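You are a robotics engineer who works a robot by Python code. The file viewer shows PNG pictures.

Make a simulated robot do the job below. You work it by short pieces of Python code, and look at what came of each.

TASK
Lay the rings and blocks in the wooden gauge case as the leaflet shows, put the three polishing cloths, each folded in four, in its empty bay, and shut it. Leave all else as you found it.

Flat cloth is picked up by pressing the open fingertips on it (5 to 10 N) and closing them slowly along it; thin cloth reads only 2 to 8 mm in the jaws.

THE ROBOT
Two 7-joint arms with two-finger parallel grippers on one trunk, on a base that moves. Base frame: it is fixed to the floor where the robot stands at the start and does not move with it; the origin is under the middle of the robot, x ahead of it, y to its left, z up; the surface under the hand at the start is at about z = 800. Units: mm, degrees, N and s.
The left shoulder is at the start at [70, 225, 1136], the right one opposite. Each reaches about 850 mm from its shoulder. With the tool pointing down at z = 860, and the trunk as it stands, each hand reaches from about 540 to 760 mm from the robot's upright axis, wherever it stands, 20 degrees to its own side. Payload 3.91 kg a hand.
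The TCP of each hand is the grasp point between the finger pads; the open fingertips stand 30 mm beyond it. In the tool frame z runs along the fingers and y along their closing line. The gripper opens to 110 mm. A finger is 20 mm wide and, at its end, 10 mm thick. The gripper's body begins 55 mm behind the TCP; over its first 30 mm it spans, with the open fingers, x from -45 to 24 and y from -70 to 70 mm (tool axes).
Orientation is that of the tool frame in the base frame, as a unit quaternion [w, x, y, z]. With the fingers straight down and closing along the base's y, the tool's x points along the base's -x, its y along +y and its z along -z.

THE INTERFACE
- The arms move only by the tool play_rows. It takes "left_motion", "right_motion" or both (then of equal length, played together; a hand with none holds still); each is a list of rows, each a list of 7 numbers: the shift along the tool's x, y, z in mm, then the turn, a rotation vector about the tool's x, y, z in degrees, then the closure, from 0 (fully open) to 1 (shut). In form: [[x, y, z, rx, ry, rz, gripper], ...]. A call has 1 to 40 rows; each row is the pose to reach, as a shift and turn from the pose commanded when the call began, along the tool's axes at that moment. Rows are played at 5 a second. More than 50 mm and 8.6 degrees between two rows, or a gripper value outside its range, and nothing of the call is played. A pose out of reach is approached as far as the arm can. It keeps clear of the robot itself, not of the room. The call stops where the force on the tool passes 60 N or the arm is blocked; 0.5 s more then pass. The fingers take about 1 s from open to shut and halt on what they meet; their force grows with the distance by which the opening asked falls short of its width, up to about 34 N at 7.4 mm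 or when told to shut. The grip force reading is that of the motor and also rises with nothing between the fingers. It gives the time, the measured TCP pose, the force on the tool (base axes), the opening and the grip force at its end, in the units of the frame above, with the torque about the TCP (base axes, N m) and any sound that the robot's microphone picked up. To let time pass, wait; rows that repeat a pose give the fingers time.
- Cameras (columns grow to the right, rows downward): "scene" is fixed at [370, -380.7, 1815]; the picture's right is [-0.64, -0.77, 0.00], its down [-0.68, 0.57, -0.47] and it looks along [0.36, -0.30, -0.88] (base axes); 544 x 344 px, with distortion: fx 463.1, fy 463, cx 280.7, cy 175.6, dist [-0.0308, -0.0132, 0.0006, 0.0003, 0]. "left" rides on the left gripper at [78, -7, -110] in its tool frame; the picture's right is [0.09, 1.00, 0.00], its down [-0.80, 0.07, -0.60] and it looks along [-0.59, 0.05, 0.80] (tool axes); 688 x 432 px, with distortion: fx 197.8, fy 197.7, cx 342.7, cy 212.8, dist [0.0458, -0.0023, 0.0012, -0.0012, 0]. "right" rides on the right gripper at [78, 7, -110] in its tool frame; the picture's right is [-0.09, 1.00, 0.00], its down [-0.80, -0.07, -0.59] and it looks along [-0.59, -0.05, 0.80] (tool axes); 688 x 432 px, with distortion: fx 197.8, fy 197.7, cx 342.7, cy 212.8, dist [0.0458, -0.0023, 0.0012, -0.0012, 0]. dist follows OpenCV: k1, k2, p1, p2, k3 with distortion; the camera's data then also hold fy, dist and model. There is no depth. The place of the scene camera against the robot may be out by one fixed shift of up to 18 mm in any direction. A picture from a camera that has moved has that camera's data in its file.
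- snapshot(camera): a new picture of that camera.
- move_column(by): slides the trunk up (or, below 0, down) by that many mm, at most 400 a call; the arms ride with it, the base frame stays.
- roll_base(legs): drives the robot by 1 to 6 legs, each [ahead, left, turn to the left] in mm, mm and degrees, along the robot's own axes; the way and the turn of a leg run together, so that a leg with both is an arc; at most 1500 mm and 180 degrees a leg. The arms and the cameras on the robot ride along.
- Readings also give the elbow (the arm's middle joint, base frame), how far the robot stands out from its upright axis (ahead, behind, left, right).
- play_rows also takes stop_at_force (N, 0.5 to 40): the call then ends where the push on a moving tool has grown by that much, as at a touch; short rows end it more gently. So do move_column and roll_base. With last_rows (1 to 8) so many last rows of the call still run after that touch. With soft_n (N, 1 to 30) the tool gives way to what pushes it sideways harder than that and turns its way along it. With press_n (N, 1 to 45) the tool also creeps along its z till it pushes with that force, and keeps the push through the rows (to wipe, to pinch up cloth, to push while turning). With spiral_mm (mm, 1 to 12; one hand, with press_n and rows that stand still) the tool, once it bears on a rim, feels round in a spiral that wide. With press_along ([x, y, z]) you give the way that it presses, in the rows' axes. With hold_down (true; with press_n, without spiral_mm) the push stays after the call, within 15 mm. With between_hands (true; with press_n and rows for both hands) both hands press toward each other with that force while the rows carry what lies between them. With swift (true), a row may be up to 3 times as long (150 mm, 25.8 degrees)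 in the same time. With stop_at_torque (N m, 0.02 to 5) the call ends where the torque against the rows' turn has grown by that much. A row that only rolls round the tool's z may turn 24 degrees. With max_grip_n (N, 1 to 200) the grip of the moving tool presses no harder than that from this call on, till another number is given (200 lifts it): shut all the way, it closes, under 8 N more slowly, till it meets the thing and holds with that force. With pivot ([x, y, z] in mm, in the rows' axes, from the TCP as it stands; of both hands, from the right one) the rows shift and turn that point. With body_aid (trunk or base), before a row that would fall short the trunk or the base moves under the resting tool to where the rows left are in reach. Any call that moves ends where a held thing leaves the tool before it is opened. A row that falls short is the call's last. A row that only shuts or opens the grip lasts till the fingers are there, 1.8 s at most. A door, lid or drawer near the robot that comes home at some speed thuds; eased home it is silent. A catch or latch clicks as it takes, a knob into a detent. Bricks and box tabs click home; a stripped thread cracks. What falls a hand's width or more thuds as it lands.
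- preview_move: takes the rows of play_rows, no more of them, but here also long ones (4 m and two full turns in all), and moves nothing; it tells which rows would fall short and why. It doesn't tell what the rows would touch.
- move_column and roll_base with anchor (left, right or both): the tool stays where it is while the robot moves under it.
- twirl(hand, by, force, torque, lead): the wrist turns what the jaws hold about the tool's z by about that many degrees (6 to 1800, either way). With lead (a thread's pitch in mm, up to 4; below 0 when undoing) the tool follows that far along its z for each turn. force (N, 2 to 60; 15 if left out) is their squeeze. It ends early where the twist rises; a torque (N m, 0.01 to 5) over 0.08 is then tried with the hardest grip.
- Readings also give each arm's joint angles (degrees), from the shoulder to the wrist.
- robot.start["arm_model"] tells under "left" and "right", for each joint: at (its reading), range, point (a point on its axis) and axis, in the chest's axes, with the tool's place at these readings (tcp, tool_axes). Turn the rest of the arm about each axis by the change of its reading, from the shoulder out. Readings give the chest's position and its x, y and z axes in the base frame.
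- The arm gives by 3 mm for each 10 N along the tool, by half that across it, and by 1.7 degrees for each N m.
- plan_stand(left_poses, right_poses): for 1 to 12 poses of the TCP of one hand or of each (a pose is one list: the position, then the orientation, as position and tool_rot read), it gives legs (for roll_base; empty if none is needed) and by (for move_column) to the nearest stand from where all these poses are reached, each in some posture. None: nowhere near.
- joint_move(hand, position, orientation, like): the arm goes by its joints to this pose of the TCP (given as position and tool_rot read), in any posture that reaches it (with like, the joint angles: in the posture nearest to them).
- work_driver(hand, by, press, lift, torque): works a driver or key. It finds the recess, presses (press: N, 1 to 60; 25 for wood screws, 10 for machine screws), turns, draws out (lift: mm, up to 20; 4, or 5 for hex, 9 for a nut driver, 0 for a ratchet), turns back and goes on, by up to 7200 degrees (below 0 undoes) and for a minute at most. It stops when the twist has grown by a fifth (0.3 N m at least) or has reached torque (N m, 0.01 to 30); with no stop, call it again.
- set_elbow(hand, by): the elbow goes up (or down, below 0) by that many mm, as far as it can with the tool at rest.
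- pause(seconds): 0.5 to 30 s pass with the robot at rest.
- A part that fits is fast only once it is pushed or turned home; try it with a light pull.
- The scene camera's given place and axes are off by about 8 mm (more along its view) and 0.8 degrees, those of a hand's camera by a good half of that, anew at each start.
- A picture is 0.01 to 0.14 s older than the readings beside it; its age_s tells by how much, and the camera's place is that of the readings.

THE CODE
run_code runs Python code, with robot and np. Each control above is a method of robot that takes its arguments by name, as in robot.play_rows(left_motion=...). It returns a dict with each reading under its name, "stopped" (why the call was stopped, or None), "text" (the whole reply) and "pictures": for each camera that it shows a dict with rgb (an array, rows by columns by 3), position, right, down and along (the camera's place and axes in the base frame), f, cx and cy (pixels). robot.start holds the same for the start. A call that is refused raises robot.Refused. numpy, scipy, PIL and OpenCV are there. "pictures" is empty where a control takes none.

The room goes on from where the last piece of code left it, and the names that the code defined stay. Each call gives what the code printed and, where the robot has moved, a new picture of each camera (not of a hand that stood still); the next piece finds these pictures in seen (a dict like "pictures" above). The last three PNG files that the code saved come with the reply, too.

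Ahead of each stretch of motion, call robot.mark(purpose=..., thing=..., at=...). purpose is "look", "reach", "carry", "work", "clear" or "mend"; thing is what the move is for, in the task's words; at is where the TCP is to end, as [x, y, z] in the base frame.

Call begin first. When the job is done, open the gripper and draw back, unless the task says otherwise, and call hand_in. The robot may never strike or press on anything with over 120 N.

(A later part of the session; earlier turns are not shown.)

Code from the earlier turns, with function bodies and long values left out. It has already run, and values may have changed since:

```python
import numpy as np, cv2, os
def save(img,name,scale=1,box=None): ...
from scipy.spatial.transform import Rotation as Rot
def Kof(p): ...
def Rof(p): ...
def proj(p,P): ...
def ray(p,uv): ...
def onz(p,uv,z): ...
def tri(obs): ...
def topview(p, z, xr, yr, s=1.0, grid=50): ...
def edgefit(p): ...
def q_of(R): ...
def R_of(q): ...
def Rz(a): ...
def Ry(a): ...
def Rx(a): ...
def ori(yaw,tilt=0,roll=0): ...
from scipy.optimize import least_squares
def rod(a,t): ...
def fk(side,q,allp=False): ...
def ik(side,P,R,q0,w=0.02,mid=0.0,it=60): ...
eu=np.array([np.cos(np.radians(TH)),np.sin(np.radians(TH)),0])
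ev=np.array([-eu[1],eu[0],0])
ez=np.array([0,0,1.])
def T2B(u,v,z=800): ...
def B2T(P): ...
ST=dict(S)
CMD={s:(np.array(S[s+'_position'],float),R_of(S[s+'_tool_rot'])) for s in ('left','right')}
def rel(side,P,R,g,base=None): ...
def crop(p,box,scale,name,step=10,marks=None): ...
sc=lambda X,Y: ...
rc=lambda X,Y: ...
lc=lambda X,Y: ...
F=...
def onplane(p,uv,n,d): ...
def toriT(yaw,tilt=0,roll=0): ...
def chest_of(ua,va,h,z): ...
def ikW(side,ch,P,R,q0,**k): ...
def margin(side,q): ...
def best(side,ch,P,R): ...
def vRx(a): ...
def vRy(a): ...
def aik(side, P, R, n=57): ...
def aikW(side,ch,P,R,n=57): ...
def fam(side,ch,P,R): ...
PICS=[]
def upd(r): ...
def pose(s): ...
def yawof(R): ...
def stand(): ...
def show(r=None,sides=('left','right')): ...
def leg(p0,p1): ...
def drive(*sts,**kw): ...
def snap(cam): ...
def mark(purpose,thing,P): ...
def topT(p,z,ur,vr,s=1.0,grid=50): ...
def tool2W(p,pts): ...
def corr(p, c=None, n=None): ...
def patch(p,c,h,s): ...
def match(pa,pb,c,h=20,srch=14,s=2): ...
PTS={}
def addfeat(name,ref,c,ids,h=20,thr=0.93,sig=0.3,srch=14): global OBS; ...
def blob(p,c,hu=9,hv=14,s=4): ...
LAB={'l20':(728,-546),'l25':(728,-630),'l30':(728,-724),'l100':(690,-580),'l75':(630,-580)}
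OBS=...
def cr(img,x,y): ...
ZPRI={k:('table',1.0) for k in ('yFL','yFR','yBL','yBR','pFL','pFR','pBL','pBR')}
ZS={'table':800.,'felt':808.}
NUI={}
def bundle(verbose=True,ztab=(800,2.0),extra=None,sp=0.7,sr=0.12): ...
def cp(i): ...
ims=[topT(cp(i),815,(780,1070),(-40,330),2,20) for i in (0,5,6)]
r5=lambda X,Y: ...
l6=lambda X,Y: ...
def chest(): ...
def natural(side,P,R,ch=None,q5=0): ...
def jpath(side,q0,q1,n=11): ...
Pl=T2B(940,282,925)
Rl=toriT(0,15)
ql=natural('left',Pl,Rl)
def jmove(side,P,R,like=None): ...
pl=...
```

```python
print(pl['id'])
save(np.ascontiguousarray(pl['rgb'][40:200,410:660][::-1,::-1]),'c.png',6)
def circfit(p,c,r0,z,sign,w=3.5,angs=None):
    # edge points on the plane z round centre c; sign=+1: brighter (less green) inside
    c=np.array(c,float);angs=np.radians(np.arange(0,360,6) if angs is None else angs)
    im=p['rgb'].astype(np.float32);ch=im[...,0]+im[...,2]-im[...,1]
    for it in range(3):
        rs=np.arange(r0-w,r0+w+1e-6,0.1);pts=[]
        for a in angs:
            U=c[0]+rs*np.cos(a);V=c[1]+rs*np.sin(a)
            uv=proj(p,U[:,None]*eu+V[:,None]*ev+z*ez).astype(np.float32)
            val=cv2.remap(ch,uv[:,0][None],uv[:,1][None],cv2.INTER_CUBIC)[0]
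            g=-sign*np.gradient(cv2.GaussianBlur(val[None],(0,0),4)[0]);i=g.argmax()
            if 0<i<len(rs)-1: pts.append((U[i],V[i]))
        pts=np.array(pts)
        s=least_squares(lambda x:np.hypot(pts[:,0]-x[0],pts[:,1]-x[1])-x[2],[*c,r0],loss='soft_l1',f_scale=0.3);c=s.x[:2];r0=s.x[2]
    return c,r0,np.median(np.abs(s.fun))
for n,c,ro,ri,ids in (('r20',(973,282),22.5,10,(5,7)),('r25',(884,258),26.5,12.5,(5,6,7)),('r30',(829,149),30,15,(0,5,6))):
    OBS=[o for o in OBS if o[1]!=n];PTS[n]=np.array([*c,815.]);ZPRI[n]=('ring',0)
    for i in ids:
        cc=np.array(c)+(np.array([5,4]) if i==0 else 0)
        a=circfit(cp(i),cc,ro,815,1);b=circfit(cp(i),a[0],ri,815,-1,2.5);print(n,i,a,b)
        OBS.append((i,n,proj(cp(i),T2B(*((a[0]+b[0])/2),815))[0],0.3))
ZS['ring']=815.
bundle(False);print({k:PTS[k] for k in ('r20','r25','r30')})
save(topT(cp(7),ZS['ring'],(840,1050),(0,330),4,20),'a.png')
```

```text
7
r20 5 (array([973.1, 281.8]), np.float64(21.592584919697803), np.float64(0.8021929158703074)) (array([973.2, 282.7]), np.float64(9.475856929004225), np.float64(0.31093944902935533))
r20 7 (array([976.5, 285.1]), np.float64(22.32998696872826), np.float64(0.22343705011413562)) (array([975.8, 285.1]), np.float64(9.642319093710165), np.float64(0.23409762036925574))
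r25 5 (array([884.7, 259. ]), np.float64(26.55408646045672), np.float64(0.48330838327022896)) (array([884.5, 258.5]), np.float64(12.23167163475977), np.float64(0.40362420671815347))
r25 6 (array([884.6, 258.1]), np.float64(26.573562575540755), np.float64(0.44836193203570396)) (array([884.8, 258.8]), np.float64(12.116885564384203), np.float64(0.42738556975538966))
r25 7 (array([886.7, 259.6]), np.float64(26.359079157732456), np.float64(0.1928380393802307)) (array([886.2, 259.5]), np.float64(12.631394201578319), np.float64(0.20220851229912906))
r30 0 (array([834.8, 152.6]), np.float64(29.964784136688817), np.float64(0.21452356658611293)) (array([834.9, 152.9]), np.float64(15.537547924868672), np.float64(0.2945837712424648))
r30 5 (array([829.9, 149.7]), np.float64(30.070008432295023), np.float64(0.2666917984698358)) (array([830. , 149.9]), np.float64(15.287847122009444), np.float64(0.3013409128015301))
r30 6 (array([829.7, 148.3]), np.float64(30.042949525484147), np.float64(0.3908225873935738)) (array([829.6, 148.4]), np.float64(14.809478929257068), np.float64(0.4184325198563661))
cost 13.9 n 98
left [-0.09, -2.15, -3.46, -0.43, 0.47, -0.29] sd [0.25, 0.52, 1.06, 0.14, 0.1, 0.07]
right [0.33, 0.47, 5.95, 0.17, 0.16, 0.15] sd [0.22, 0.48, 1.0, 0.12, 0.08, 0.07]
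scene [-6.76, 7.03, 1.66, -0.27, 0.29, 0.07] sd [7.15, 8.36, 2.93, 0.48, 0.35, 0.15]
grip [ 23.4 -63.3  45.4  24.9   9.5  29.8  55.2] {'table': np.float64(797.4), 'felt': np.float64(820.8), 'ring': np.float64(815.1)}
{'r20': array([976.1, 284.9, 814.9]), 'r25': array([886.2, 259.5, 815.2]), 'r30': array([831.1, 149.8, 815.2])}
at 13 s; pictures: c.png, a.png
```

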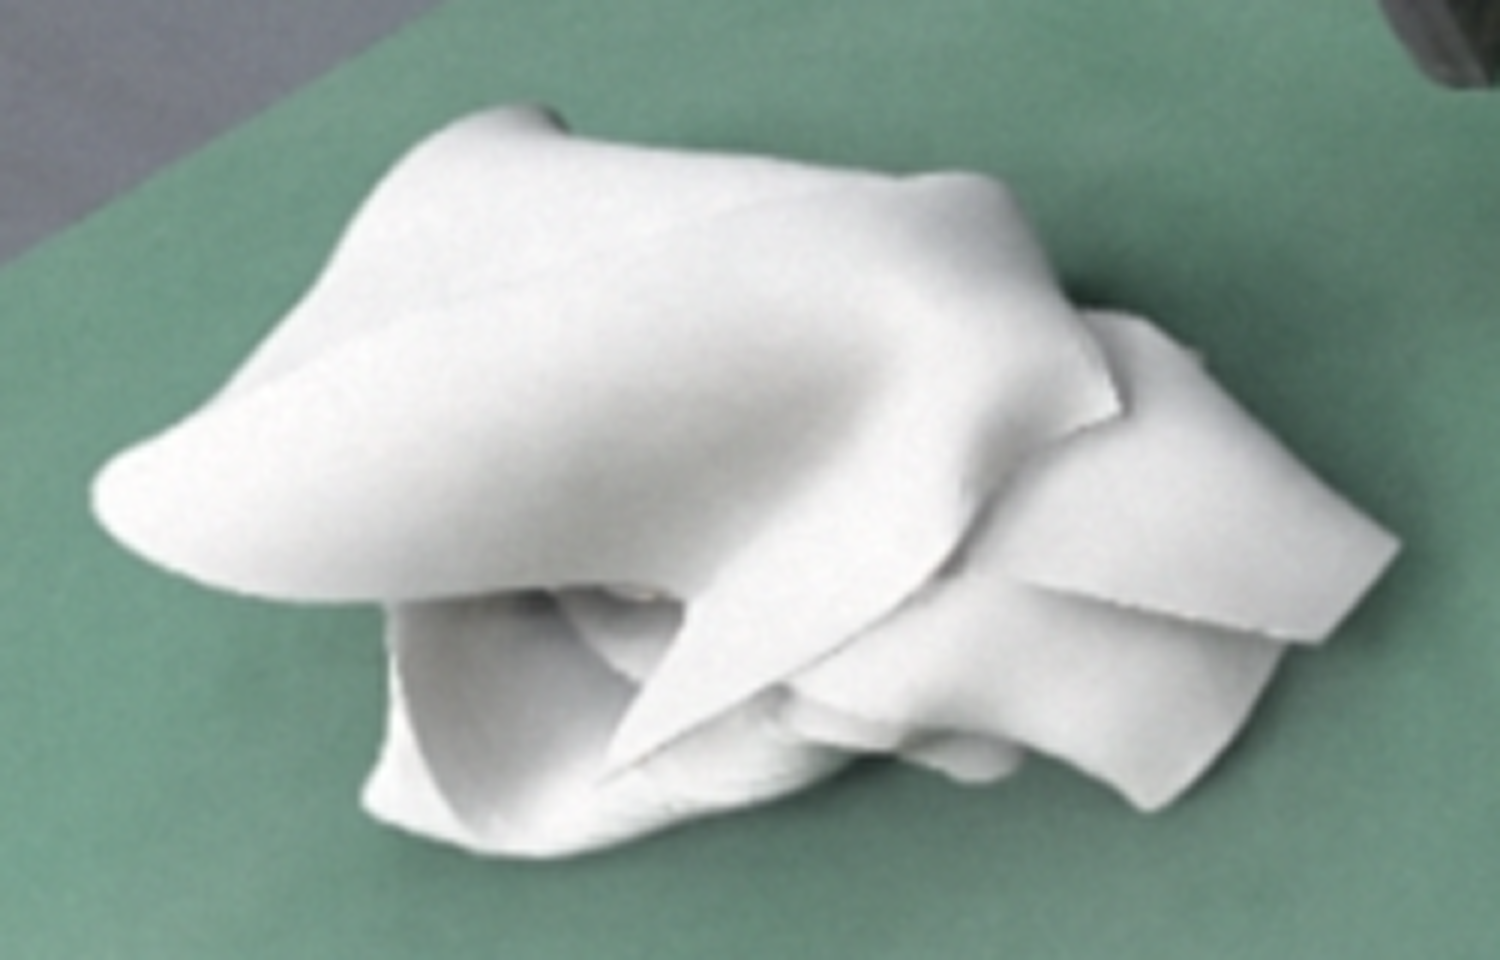

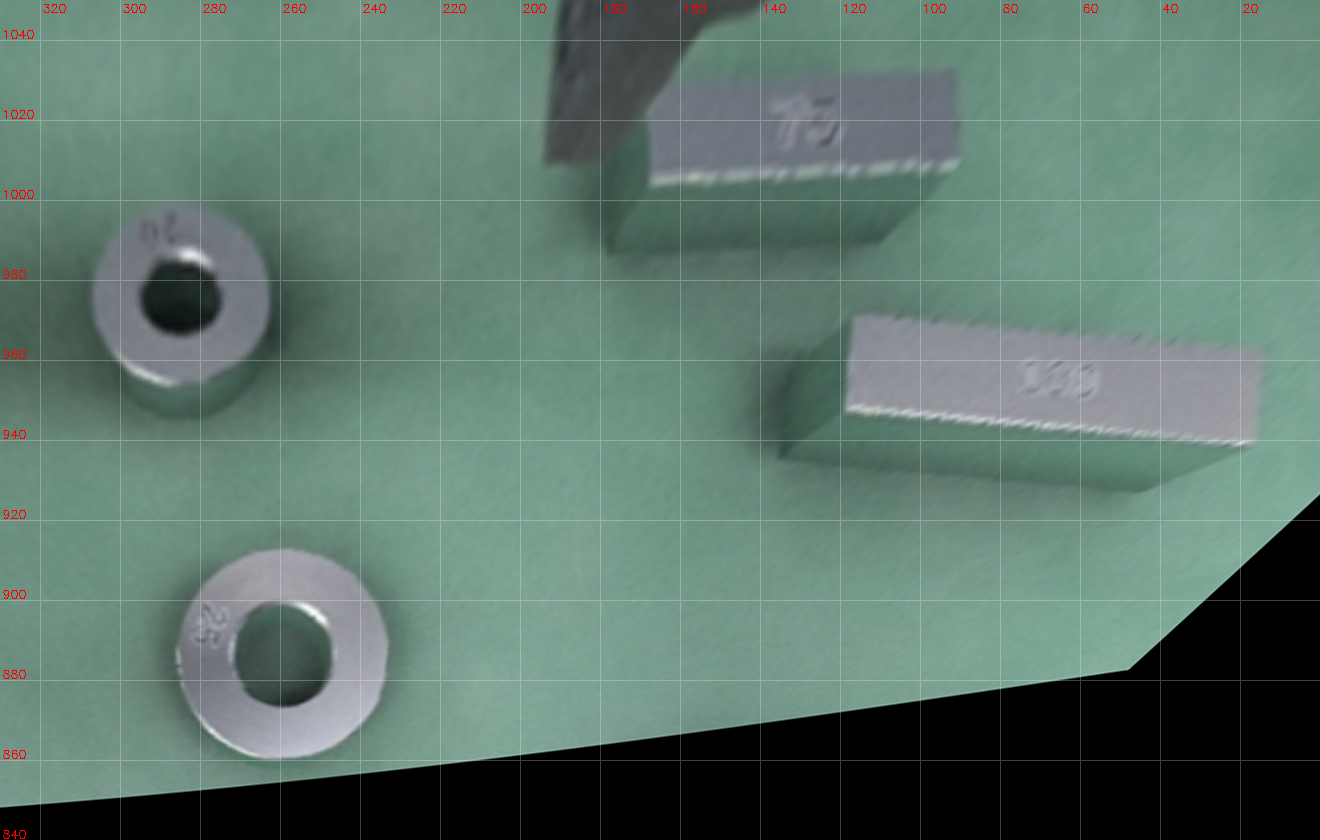

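```python
from scipy.spatial.transform import Slerp
from scipy.ndimage import gaussian_filter1d
GR={'left':0.0,'right':0.0}
def gw(w): return float(np.clip(1-w/110.,0,1))
def dense(side,wps,blend=25,start=None):
    # wps: (P,R,g); returns a finely sampled path with rounded corners
    P0_,R0_=start if start is not None else CMD[side]
    W=[(P0_,R0_,GR[side])]+[(np.array(P,float),R,g) for P,R,g in wps]
    for i in range(1,len(W)):
        if W[i][2] is None: W[i]=(W[i][0],W[i][1],W[i-1][2])
    L=[0]
    for a,b in zip(W[:-1],W[1:]):
        L.append(L[-1]+max(np.linalg.norm(b[0]-a[0]),5.8*np.degrees(Rot.from_matrix(b[1]@a[1].T).magnitude()),1e-3))
    s=np.linspace(0,L[-1],max(int(L[-1]),8)+1)
    P=np.stack([np.interp(s,L,[w[0][k] for w in W]) for k in range(3)],1)
    Q=Slerp(L,Rot.from_matrix([w[1] for w in W]))(np.clip(s,0,L[-1])).as_quat()
    for i in range(1,len(Q)):
        if Q[i]@Q[i-1]<0: Q[i]*=-1
    G=np.interp(s,L,[w[2] for w in W])
    if len(W)>2 and blend:
        def sm(A):
            n=len(A)-1;E=np.vstack([2*A[0]-A[:0:-1],A,2*A[-1]-A[-2::-1]]);return gaussian_filter1d(E,blend/2.,axis=0,mode='nearest')[n:2*n+1]
        P=sm(P);Q=sm(Q)
    R=Rot.from_quat(Q)
    d=np.maximum(np.linalg.norm(np.diff(P,axis=0),axis=1),5.8*np.degrees((R[1:]*R[:-1].inv()).magnitude()))+1e-6
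    return np.r_[0,np.cumsum(d)],P,R,G
def prof(L,v,a0,a1,n=None):
    # distances per row, easing in by a0 and out by a1 mm a row
    k=1
    while True:
        st=np.minimum(np.minimum(v,a0*np.arange(1,k+1)),a1*np.arange(k,0,-1)*1.0)
        if (n is None and st.sum()>=L) or (n is not None and k==n): break
        k+=1
    return np.cumsum(st)/st.sum()*L
def mkrows(side,wps,v=46,a0=20,a1=12,blend=25,n=None,start=None):
    s,P,R,G=dense(side,wps,blend,start);ss=prof(s[-1],v,a0,a1,n);ss=np.clip(ss,0,s[-1]);Rs=Slerp(s,R)(ss).as_matrix()
    return [rel(side,[np.interp(x,s,P[:,k]) for k in range(3)],Rs[i],np.interp(x,s,G),start) for i,x in enumerate(ss)]
def play(left=None,right=None,**kw):
    n=max(len(x) for x in (left,right) if x)
    for s,x in (('left',left),('right',right)):
        if x: kw[s+'_motion']=x+[x[-1]]*(n-len(x))
    r=robot.play_rows(**kw)
    for s,x in (('left',left),('right',right)):
        if x: GR[s]=x[-1][6]
    return upd(r)
def withg(rows,g,n=1): return rows+[rows[-1][:6]+[g]]*n
def go(side,wps,then=None,kw={},**k):
    rows=mkrows(side,wps,**k)
    if then is not None: rows=withg(rows,then)
    return play(**{side:rows},**kw)
def prev(**k):
    r=robot.preview_move(**{s+'_motion':x for s,x in k.items()});print(r['text'])
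Pg=T2B(969.7,284.9,834)
rows=mkrows('left',[(Pg-45*Rl[:,2],Rl,gw(66)),(Pg,Rl,gw(66))],a1=8);print(np.array(rows));prev(left=rows)
mark('reach','ring 20',Pg)
r=play(left=withg(rows,1.0));show(r,['left'])
pl=snap('left');crop(pl,(270,120,420,260),7,'a.png')
```

```text
[[-1.6  1.5 18.8 -0.   0.  -0.   0.2]
 [-3.8  3.5 48.8 -0.1  0.  -0.   0.4]
 [-4.2  3.9 71.4 -0.1  0.  -0.   0.4]
 [-4.2  4.  86.6 -0.1  0.  -0.   0.4]
 [-4.2  4.  94.1 -0.1  0.  -0.   0.4]]
every row is in reach
t 16.3 stopped None stand [285.1 129.5   0. ] chest z 1286.1
  | left joints allow a turn about the tool's z of: [320.0, -120.0]
  left T [968.2 286.3 834.7] yaw -0.0 z [0.255, 0.001, -0.967] w 43.8 gf 34.6 F [-0.2 -0.6 -1.9] q [40, -3, -7, 46, 0, -71, 7]
at 16 s; pictures: scene, left, a.png
```

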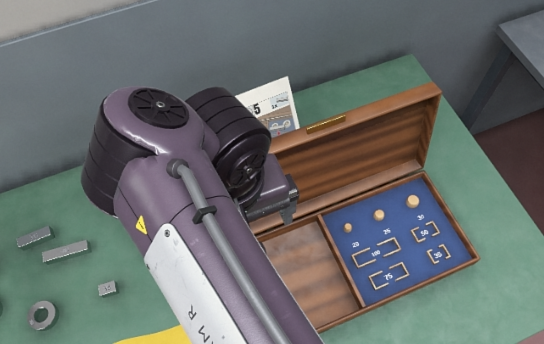

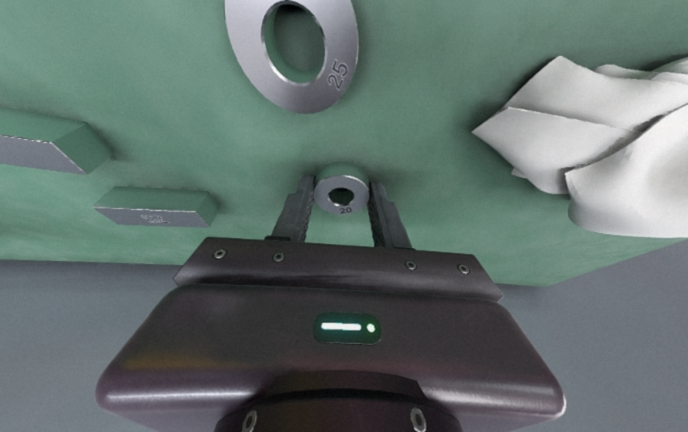

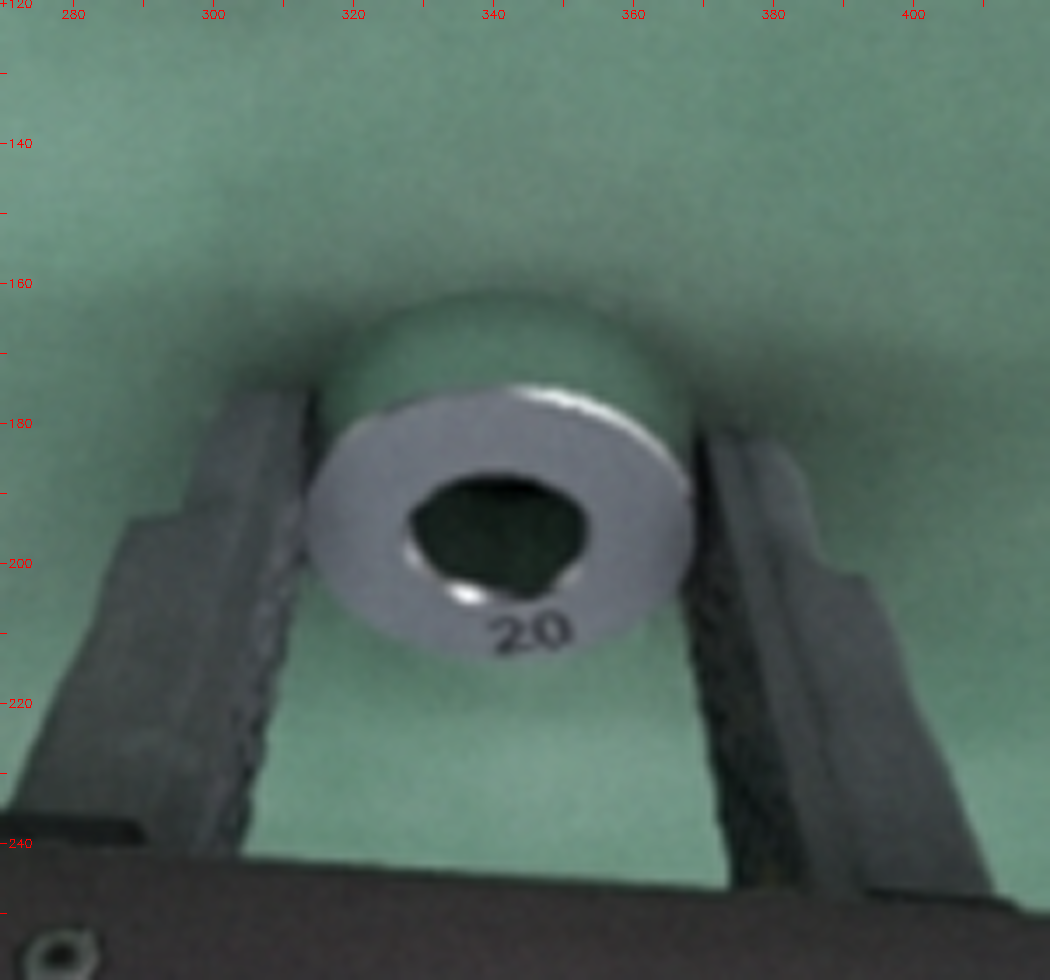

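```python
def inhand(side,Pw):
    P,R=pose(side);return R.T@(Pw-P)
i=pl['id'];print(i)
a=circfit(cp(i),(976,286),22.5,815,1,2.5,np.r_[0:60:6,120:240:6,300:360:6]);b=circfit(cp(i),a[0],10,815,-1,2);print(a,b)
c=circfit(cp(i),(886,259.5),26.5,815,1,2.5,np.r_[-70:70:5]);d=circfit(cp(i),(886,259.5),12.5,815,-1,2,np.r_[-120:120:6]);print(c,d)
HELD={'left':inhand('left',T2B(*((a[0]+b[0])/2),815))};HR={'left':pose('left')[1]};print(HELD)
mark('carry','ring 20',T2B(705,-537,920))
r=go('left',[(T2B(966,286,885),Rl,1),(T2B(790,193,920),Rl,1)],blend=40);show(r,['left'])
r=drive((200,-600,0));show(r)
pl=snap('left');pr=snap('right');save(pl,'a.png',2);save(pr,'b.png',2)
```

```text
8
(array([975.7, 286.9]), np.float64(22.7155677351486), np.float64(0.29690359321211623)) (array([974.9, 286.5]), np.float64(9.783297886814665), np.float64(0.2062170026267145))
(array([886. , 258.9]), np.float64(26.89202664974389), np.float64(0.2631845638766759)) (array([886.2, 259.1]), np.float64(12.77724515744738), np.float64(0.19349142972675537))
{'left': array([-1.9,  0.4, 20.9])}
t 18.9 stopped None stand [285.1 129.5   0. ] chest z 1286.1
  | left joints allow a turn about the tool's z of: [10.0, -200.0]
  left T [789.6 192.4 919.8] yaw 0.1 z [0.259, -0.0, -0.966] w 43.8 gf 34.5 F [-0.3 -0.1 -1. ] q [12, 3, -28, 102, 8, -97, 20]
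t 23.4 stopped None stand [ 202.1 -587.7    0.5] chest z 1286.1
  left T [ 705.6 -516.9  919.5] yaw 0.3 z [0.259, 0.0, -0.966] w 43.8 gf 34.2 F [-2. -1. -2.] q [12, 3, -28, 102, 8, -97, 20]
  right T [ 582.2 -988.3 1297.1] yaw 0.3 z [-0.002, -0.002, -1.0] w 110.1 gf 0.0 F [1.2 0.6 1.5] q [3, 144, 7, 103, -84, 55, 108]
at 23 s; pictures: scene, right, left, a.png, b.png
```

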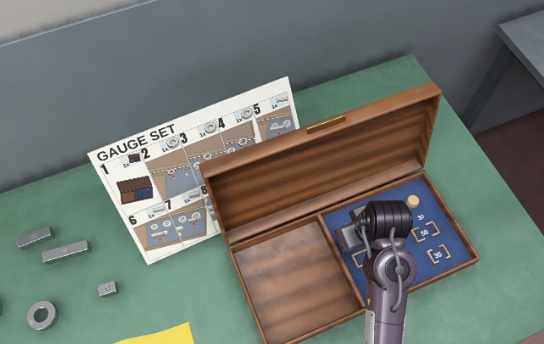

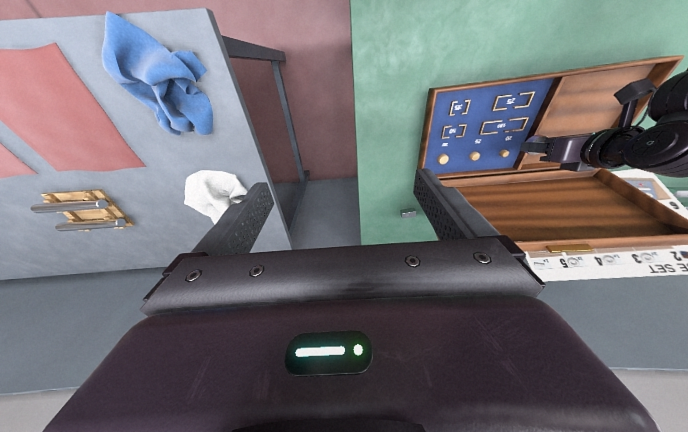

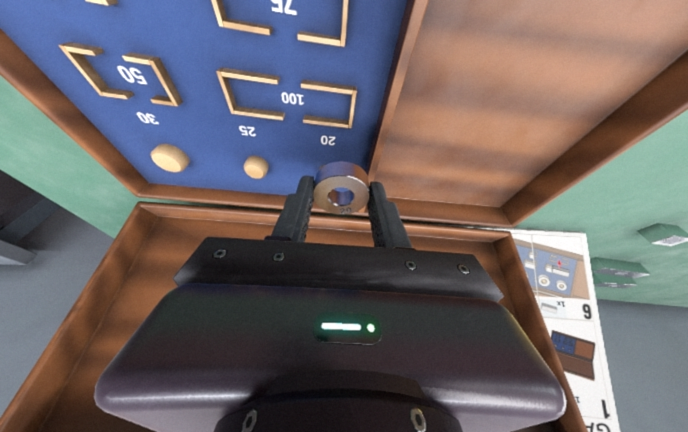

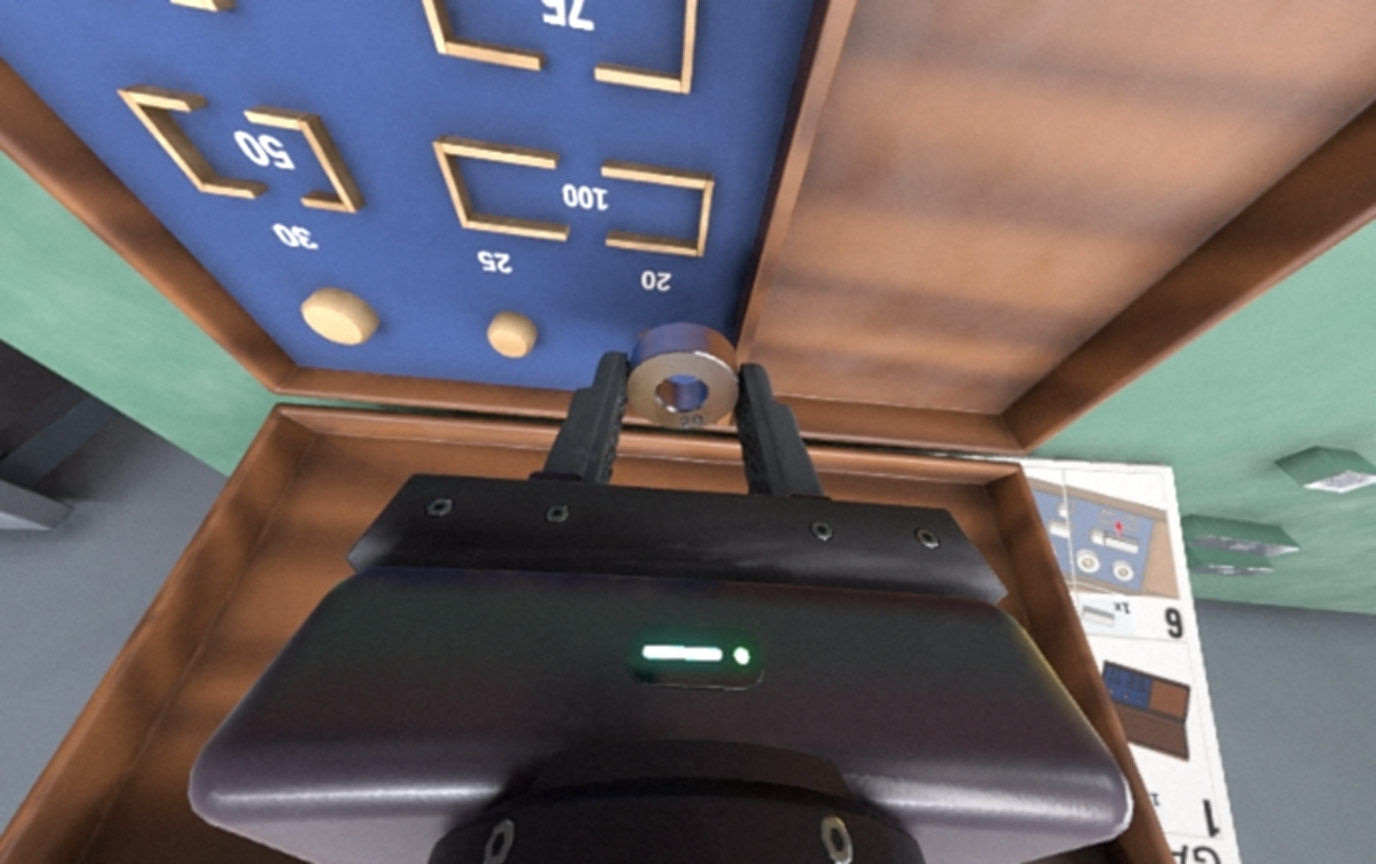

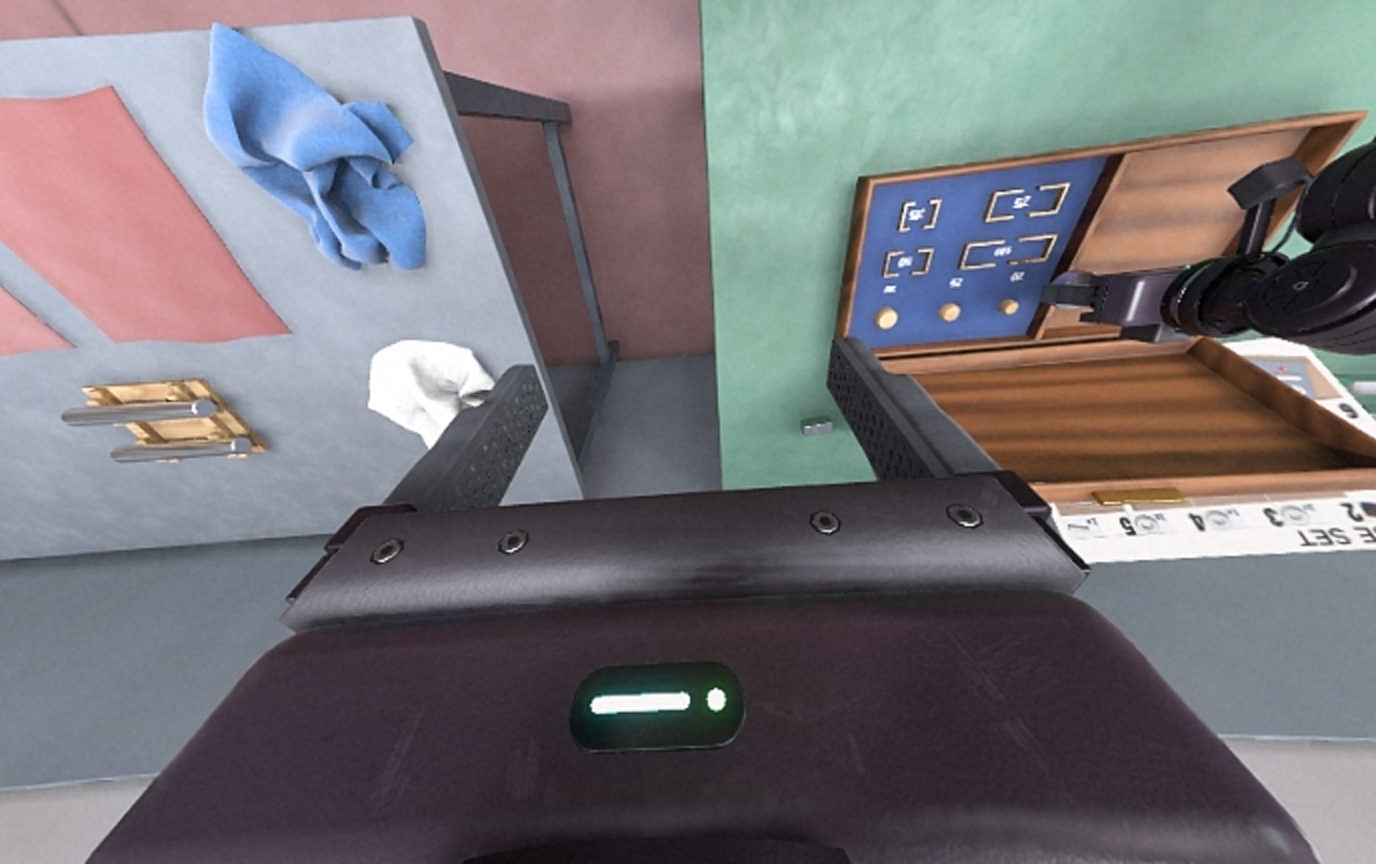

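```python
print(pl['id'],pr['id'])
for n in LAB:
    OBS=[o for o in OBS if o[1]!=n]
    for i in (0,1,5,9,10):
        m=blob(cp(i),PTS[n],8,13)
        if m is not None: OBS.append((i,n,m[0],0.3 if i!=9 else 0.6));print(n,i,m[1])
for n,c in (('l50',(679,-690,820.8)),('l35',(622,-689,820.8))):
    PTS[n]=np.array(c);ZPRI[n]=('felt',0)
    for i in (0,9,10):
        m=blob(cp(i),c,8,11)
        if m is not None and not(n=='l35' and i!=10): OBS.append((i,n,m[0],0.4 if i!=9 else 0.6));print(n,i,m[1])
OBS=[o for o in OBS if o[1]!='l35']
OBS.append((8,'r25',proj(cp(8),T2B(886.1,259,815))[0],0.8))
bundle(True)
save(topT(cp(9),ZS['felt'],(590,830),(-780,-480),4,20),'a.png')
save(topT(cp(10),ZS['felt'],(590,830),(-780,-480),4,20),'b.png')
save(topT(cp(10),819,(800,1180),(-980,-600),3,20),'c.png')
```

```text
9 10
l20 0 [ 714.8 -533.7  820.8]
l20 1 [ 715.7 -533.7  820.8]
l20 5 [ 714.8 -533.4  820.8]
l20 9 [ 714.3 -533.   820.8]
l20 10 [ 713.5 -535.4  820.8]
l25 0 [ 716.  -613.5  820.7]
l25 1 [ 715.2 -613.6  820.7]
l25 5 [ 716.1 -613.9  820.7]
l25 9 [ 714.2 -612.8  820.7]
l25 10 [ 713.6 -614.7  820.7]
l30 0 [ 716.  -702.5  820.8]
l30 1 [ 715.6 -702.8  820.8]
l30 5 [ 715.9 -703.   820.8]
l30 9 [ 714.  -701.6  820.8]
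l30 10 [ 713.6 -703.7  820.8]
l100 0 [ 679.5 -566.4  820.8]
l100 1 [ 679.4 -566.4  820.8]
l100 5 [ 679.3 -565.9  820.8]
l100 9 [ 678.3 -565.4  820.8]
l100 10 [ 677.5 -567.4  820.8]
l75 0 [ 622.5 -566.5  820.7]
l75 1 [ 622.9 -565.9  820.7]
l75 5 [ 622.9 -566.   820.7]
l75 10 [ 620.9 -567.6  820.7]
l50 0 [ 679.7 -691.2  820.8]
l50 9 [ 678.3 -689.5  820.8]
l50 10 [ 678.  -692.3  820.8]
l35 10 [ 620.8 -692.6  820.8]
cost 15.7 n 122
left [-0.08, -2.16, -3.34, -0.42, 0.46, -0.29] sd [0.24, 0.49, 1.0, 0.12, 0.09, 0.07]
right [0.33, 0.47, 6.06, 0.18, 0.16, 0.18] sd [0.21, 0.46, 0.95, 0.1, 0.07, 0.06]
scene [-6.3, 7.12, 2.15, -0.3, 0.28, 0.13] sd [6.59, 8.29, 2.45, 0.47, 0.32, 0.12]
grip [ 23.4 -63.3  45.4  24.9   9.5  29.8  55.2] {'table': np.float64(797.6), 'felt': np.float64(820.2), 'ring': np.float64(815.1)}
leftscrew [[0.1, -0.2], [-0.1, 0.0], [0.1, -0.0], [-0.1, 0.2]] 
leftfing [[0.0, 0.3], [0.1, -0.2], [0.2, -0.2], [-0.1, 0.0]] 
rightscrew [[-0.3, 0.0], [0.4, 0.0], [0.1, 0.2], [-0.1, -0.2]] 
rightfing [[0.0, 0.1], [0.1, 0.5], [0.0, -0.2], [-0.3, -0.3]] 
4 {'yFL': [-0.0, -0.0], 'yFR': [-0.0, 0.0], 'yBL': [0.0, 0.0], 'pFL': [-0.0, -0.0], 'pFR': [0.1, -0.1], 'pBL': [-0.0, -0.1], 'pBR': [0.1, 0.2]} [-0.04, 0.15, 0.11, -0.02, -0.01, 0.06]
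1 {'yFL': [0.1, 0.0], 'yFR': [-0.0, -0.1], 'pFR': [-0.1, 0.0], 'pBL': [0.0, 0.0], 'yBR': [-0.0, 0.0], 'l20': [0.0, -0.2], 'l25': [0.0, 0.1], 'l30': [0.0, 0.0], 'l100': [0.1, 0.0], 'l75': [-0.1, -0.1]} [-0.1, 0.02, -0.36, 0.02, 0.03, -0.02]
2 {'yFL': [-0.1, 0.0], 'yFR': [-0.1, 0.0], 'yBL': [-0.1, -0.1], 'pFL': [0.1, 0.0], 'pFR': [0.1, -0.0]} [-0.05, -0.24, 0.17, -0.01, 0.01, 0.01]
3 {'yFL': [0.0, -0.0], 'yFR': [0.2, 0.0], 'pFR': [-0.1, 0.0], 'pBR': [-0.0, -0.1], 'yBR': [0.0, -0.1]} [0.15, 0.35, -0.12, 0.02, 0.02, -0.01]
5 {'yBL': [0.0, -0.0], 'pBR': [-0.0, -0.1], 'yBR': [0.1, 0.1], 'r20': [0.3, 0.2], 'r25': [-0.1, 0.0], 'r30': [-0.2, -0.0], 'l20': [-0.0, 0.2], 'l25': [0.0, -0.2], 'l30': [0.0, -0.1], 'l100': [-0.1, 0.0], 'l75': [-0.0, -0.0]} [-0.17, 0.12, 0.18, 0.09, -0.01, -0.04]
6 {'yBL': [-0.0, 0.0], 'pBL': [0.0, 0.1], 'pBR': [-0.0, -0.0], 'yBR': [-0.1, -0.0], 'r25': [-0.0, 0.0], 'r30': [0.2, 0.1]} [0.18, -0.05, 0.18, -0.01, -0.05, -0.03]
7 {'r20': [-0.1, -0.0], 'r25': [0.0, -0.0]} [-0.34, -0.25, -0.12, -0.01, 0.02, -0.01]
0 {'r30': [0.0, 0.0], 'l20': [-0.1, -0.2], 'l25': [0.1, 0.1], 'l30': [0.2, 0.0], 'l100': [-0.1, 0.1], 'l75': [-0.2, -0.1], 'l50': [-0.1, 0.0]} 
9 {'l20': [-0.1, -0.3], 'l25': [0.1, 0.1], 'l30': [0.1, 0.1], 'l100': [-0.1, -0.0], 'l50': [-0.1, 0.1]} [0.07, -0.32, 0.1, -0.03, 0.01, 0.04]
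10 {'l20': [0.1, -0.1], 'l25': [-0.1, 0.1], 'l30': [-0.0, 0.1], 'l100': [-0.1, 0.0], 'l75': [0.0, 0.1], 'l50': [0.1, -0.0]} [0.19, 0.06, 0.13, 0.04, -0.06, -0.02]
8 {'r25': [0.1, 0.0]} [0.1, 0.13, -0.01, 0.0, -0.0, -0.01]
at 23 s; pictures: a.png, b.png, c.png
```

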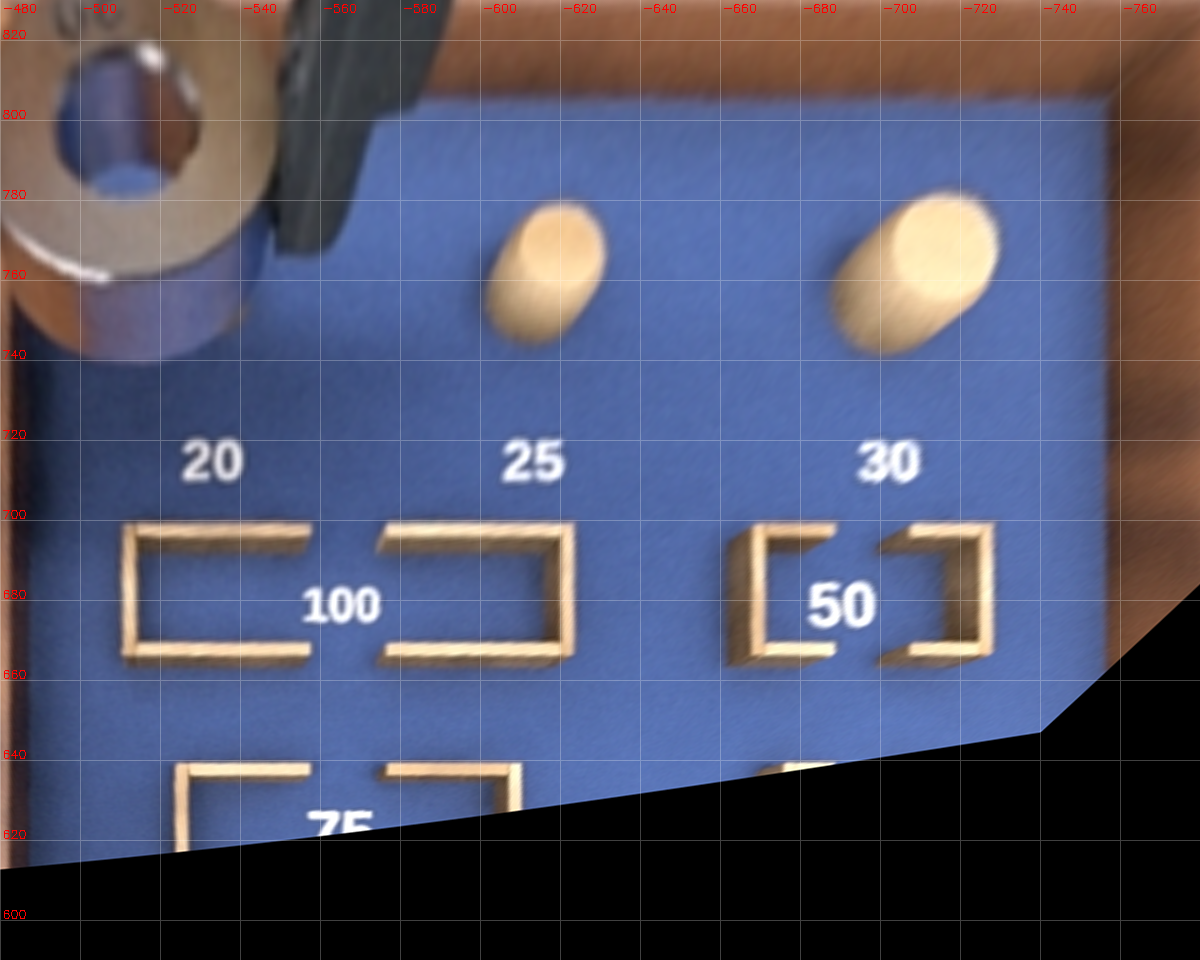

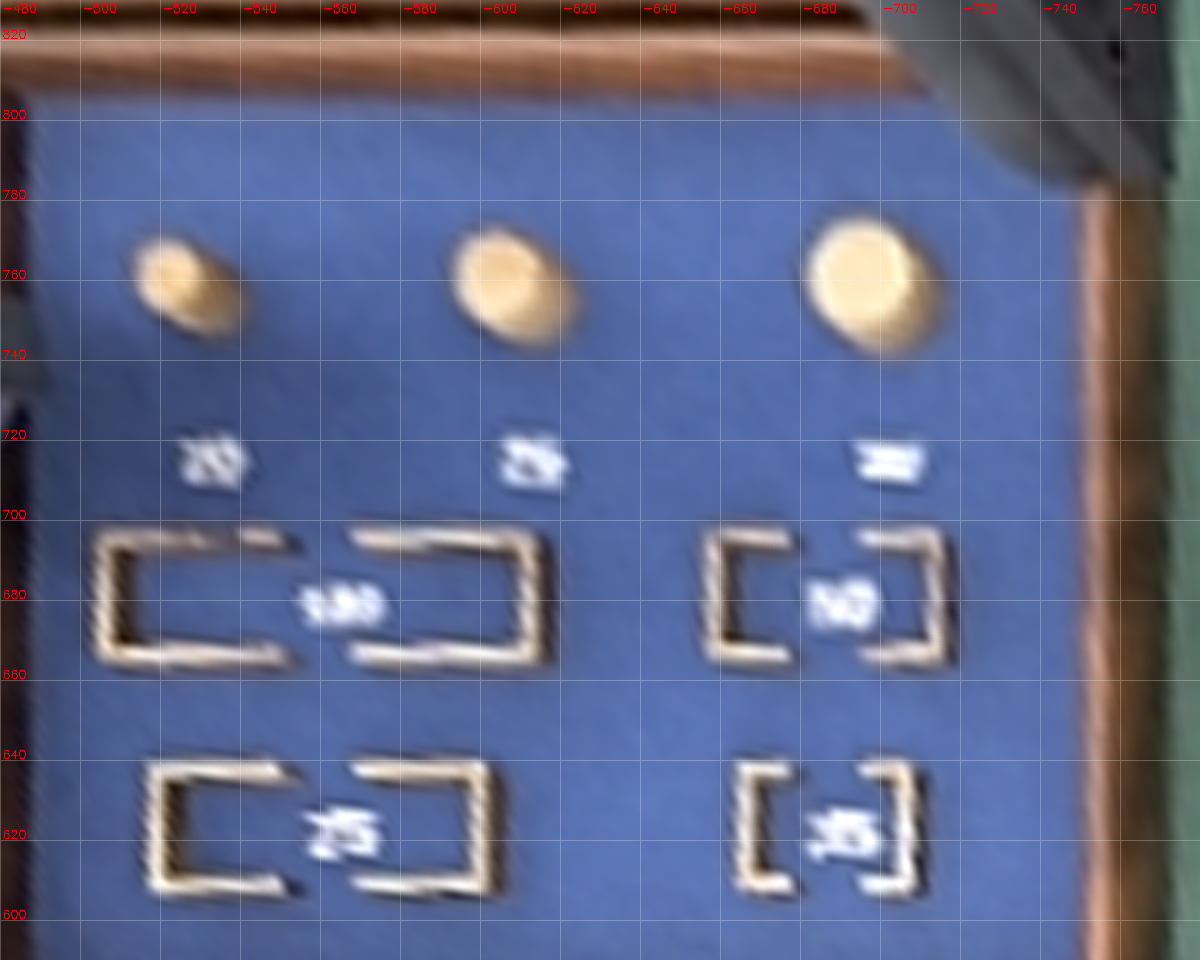

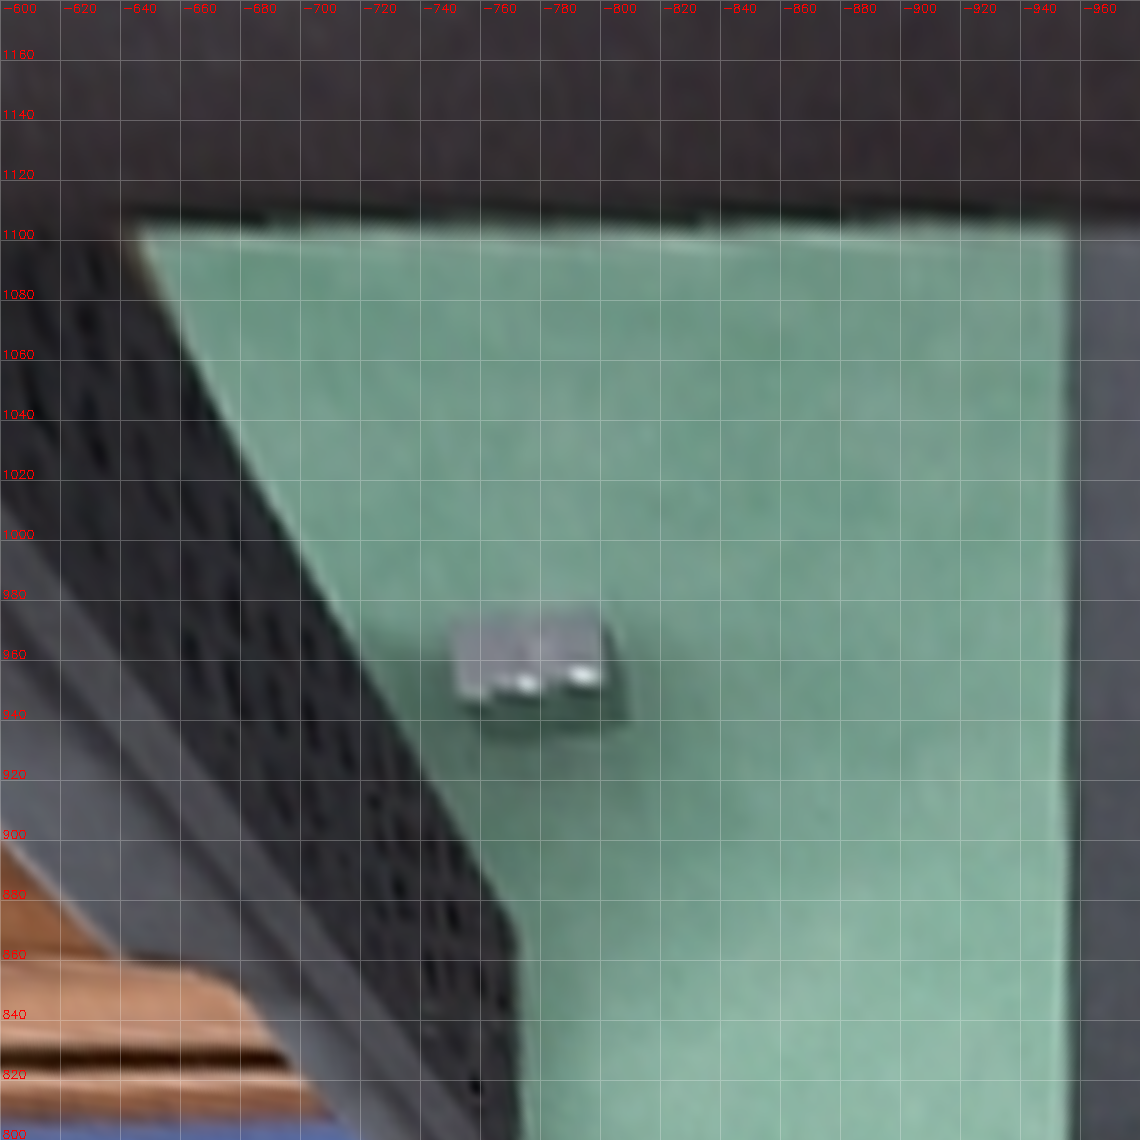

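```python
def circfit2(p,c,r0,z,w=2.5,angs=None,chan=lambda im:im[...,0]):
    c=np.array(c,float);angs=np.radians(np.arange(0,360,6) if angs is None else angs)
    ch=np.ascontiguousarray(chan(p['rgb'].astype(np.float32)))
    for it in range(3):
        rs=np.arange(r0-w,r0+w+1e-6,0.1);pts=[]
        for a in angs:
            U=c[0]+rs*np.cos(a);V=c[1]+rs*np.sin(a)
            uv=proj(p,U[:,None]*eu+V[:,None]*ev+z*ez).astype(np.float32)
            val=cv2.remap(ch,uv[:,0][None],uv[:,1][None],cv2.INTER_CUBIC)[0]
            g=-np.gradient(cv2.GaussianBlur(val[None],(0,0),4)[0]);i=g.argmax()
            if 0<i<len(rs)-1: pts.append((U[i],V[i]))
        pts=np.array(pts)
        s=least_squares(lambda x:np.hypot(pts[:,0]-x[0],pts[:,1]-x[1])-x[2],[*c,r0],loss='soft_l1',f_scale=0.3);c=s.x[:2];r0=s.x[2]
    return c,r0,np.median(np.abs(s.fun))
for n,c,r0 in (('p20',(756,-533),8),('p25',(756,-613),10.5),('p30',(756,-702),13)):
    o=[]
    for i in (0,1,5,9,10):
        if n=='p20' and i==9: continue
        a=circfit2(cp(i),c,r0,833);print(n,i,a[0],round(a[1],1),round(a[2],2));o.append((cp(i),proj(cp(i),T2B(*a[0],833))[0]))
    X,e=tri(o);print('  ->',B2T(X),e)
print({k:PTS[k] for k in PTS if k[0]=='l'})
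save(np.hstack([topT(cp(i),833,(720,790),(-740,-500),3,20) for i in (0,9)]),'a.png')
a=circfit(cp(9),B2T(pose('left')[0]+pose('left')[1]@HELD['left'])[:2],22.5,B2T(pose('left')[0]+pose('left')[1]@HELD['left'])[2],1,2,np.r_[0:60:6,120:240:6,300:360:6]);print(a,B2T(pose('left')[0]+pose('left')[1]@HELD['left']))
save(np.hstack([cv2.resize(PICS[i]['rgb'][150:230,300:385],None,fx=8,fy=8,interpolation=cv2.INTER_CUBIC) for i in (8,9)]),'b.png')
```

```text
p20 0 [ 756.1 -533.2] 7.4 0.24
p20 1 [ 755.6 -533.6] 7.7 0.28
p20 5 [ 755.3 -534.2] 7.9 0.31
p20 10 [ 755.3 -532.1] 7.9 0.35
  -> [ 755.1 -533.1  834.2] [0.7, 0.4, 0.5, 0.3]
p25 0 [ 755.2 -613.3] 10.4 0.49
p25 1 [ 755.2 -613.3] 10.7 0.47
p25 5 [ 754.8 -613.9] 10.8 0.45
p25 9 [ 756.3 -613.9] 10.1 0.29
p25 10 [ 755.1 -612.5] 10.5 0.46
  -> [ 754.7 -613.   834.1] [0.2, 0.5, 0.3, 0.5, 0.1]
p30 0 [ 756.  -702.8] 12.7 0.3
p30 1 [ 756.  -702.7] 12.9 0.5
p30 5 [ 755.5 -702.9] 12.7 0.43
p30 9 [ 756.2 -703. ] 12.7 0.35
p30 10 [ 755.6 -701.2] 12.8 0.4
  -> [ 755.2 -701.9  834.2] [0.4, 0.3, 0.2, 0.1, 0.2]
{'l20': array([ 714.7, -533.5,  820.3]), 'l25': array([ 715. , -613.4,  820.2]), 'l30': array([ 714.9, -702.6,  820.3]), 'l100': array([ 678.8, -566. ,  820.3]), 'l75': array([ 622.2, -565.9,  820.2]), 'l50': array([ 679. , -690.8,  820.1]), 'l35': array([ 622. , -689. ,  820.8])}
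(array([ 713.9, -516.1]), np.float64(22.80134594311625), np.float64(0.47778779303254737)) [ 712.8 -516.5  899.8]
at 23 s; pictures: a.png, b.png
```

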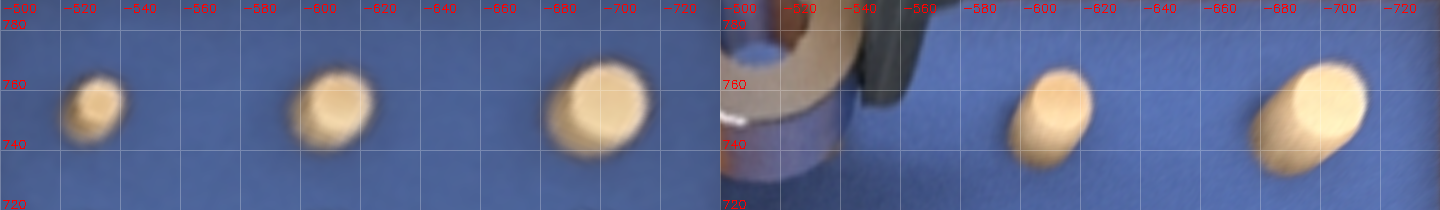

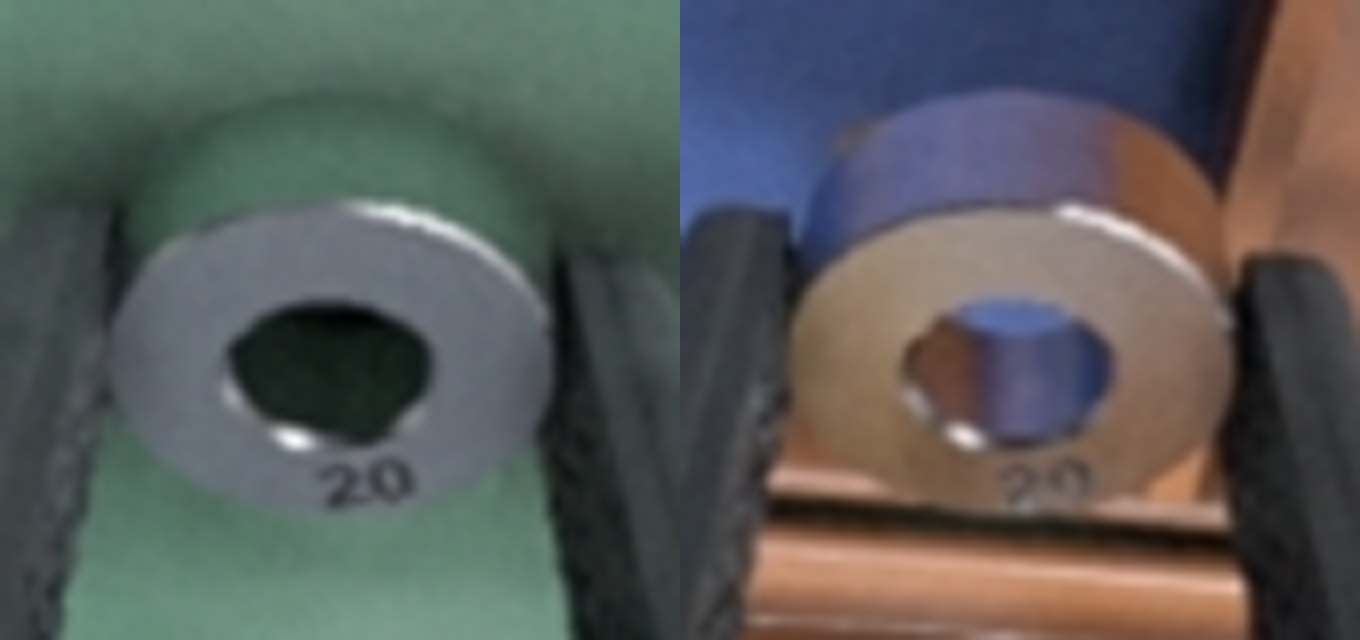

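```python
PEG={20:(755.1,-533.1),25:(754.9,-613.0),30:(755.2,-701.9)}
def tcpfor(side,Pw,R): return Pw-R@HELD[side]
Rl=HR['left']
Pa=tcpfor('left',T2B(*PEG[20],859),Rl)
mark('carry','ring 20',Pa-[0,0,22])
r=go('left',[(Pa+[0,0,25],Rl,1),(Pa,Rl,1)],a1=6,blend=20);show(r,['left'])
P,R=pose('left');print(B2T(P+R@HELD['left']))
pl=snap('left');crop(pl,(230,60,450,250),6,'a.png',10,proj(corr(pl),[T2B(*PEG[20],834.2),T2B(*PEG[25],834.2),T2B(*PTS['l20']),T2B(*PTS['l25']),P+R@HELD['left']]))
for n in ('l20','l25'): print(n,blob(corr(pl),PTS[n],8,13)[1]-PTS[n])
```

```text
t 24.8 stopped None stand [ 202.1 -588.     0.5] chest z 1286.1
  | left joints allow a turn about the tool's z of: [350.0, -110.0]
  left T [ 747.7 -534.9  878.3] yaw -0.1 z [0.257, 0.001, -0.967] w 43.8 gf 34.3 F [-1.3 -1.9 -1.4] q [17, -1, -28, 86, 8, -89, 20]
[ 754.8 -534.5  858.6]
l20 [-0.1  0.5  0. ]
l25 [-0.4  0.4  0. ]
at 25 s; pictures: scene, left, a.png
```

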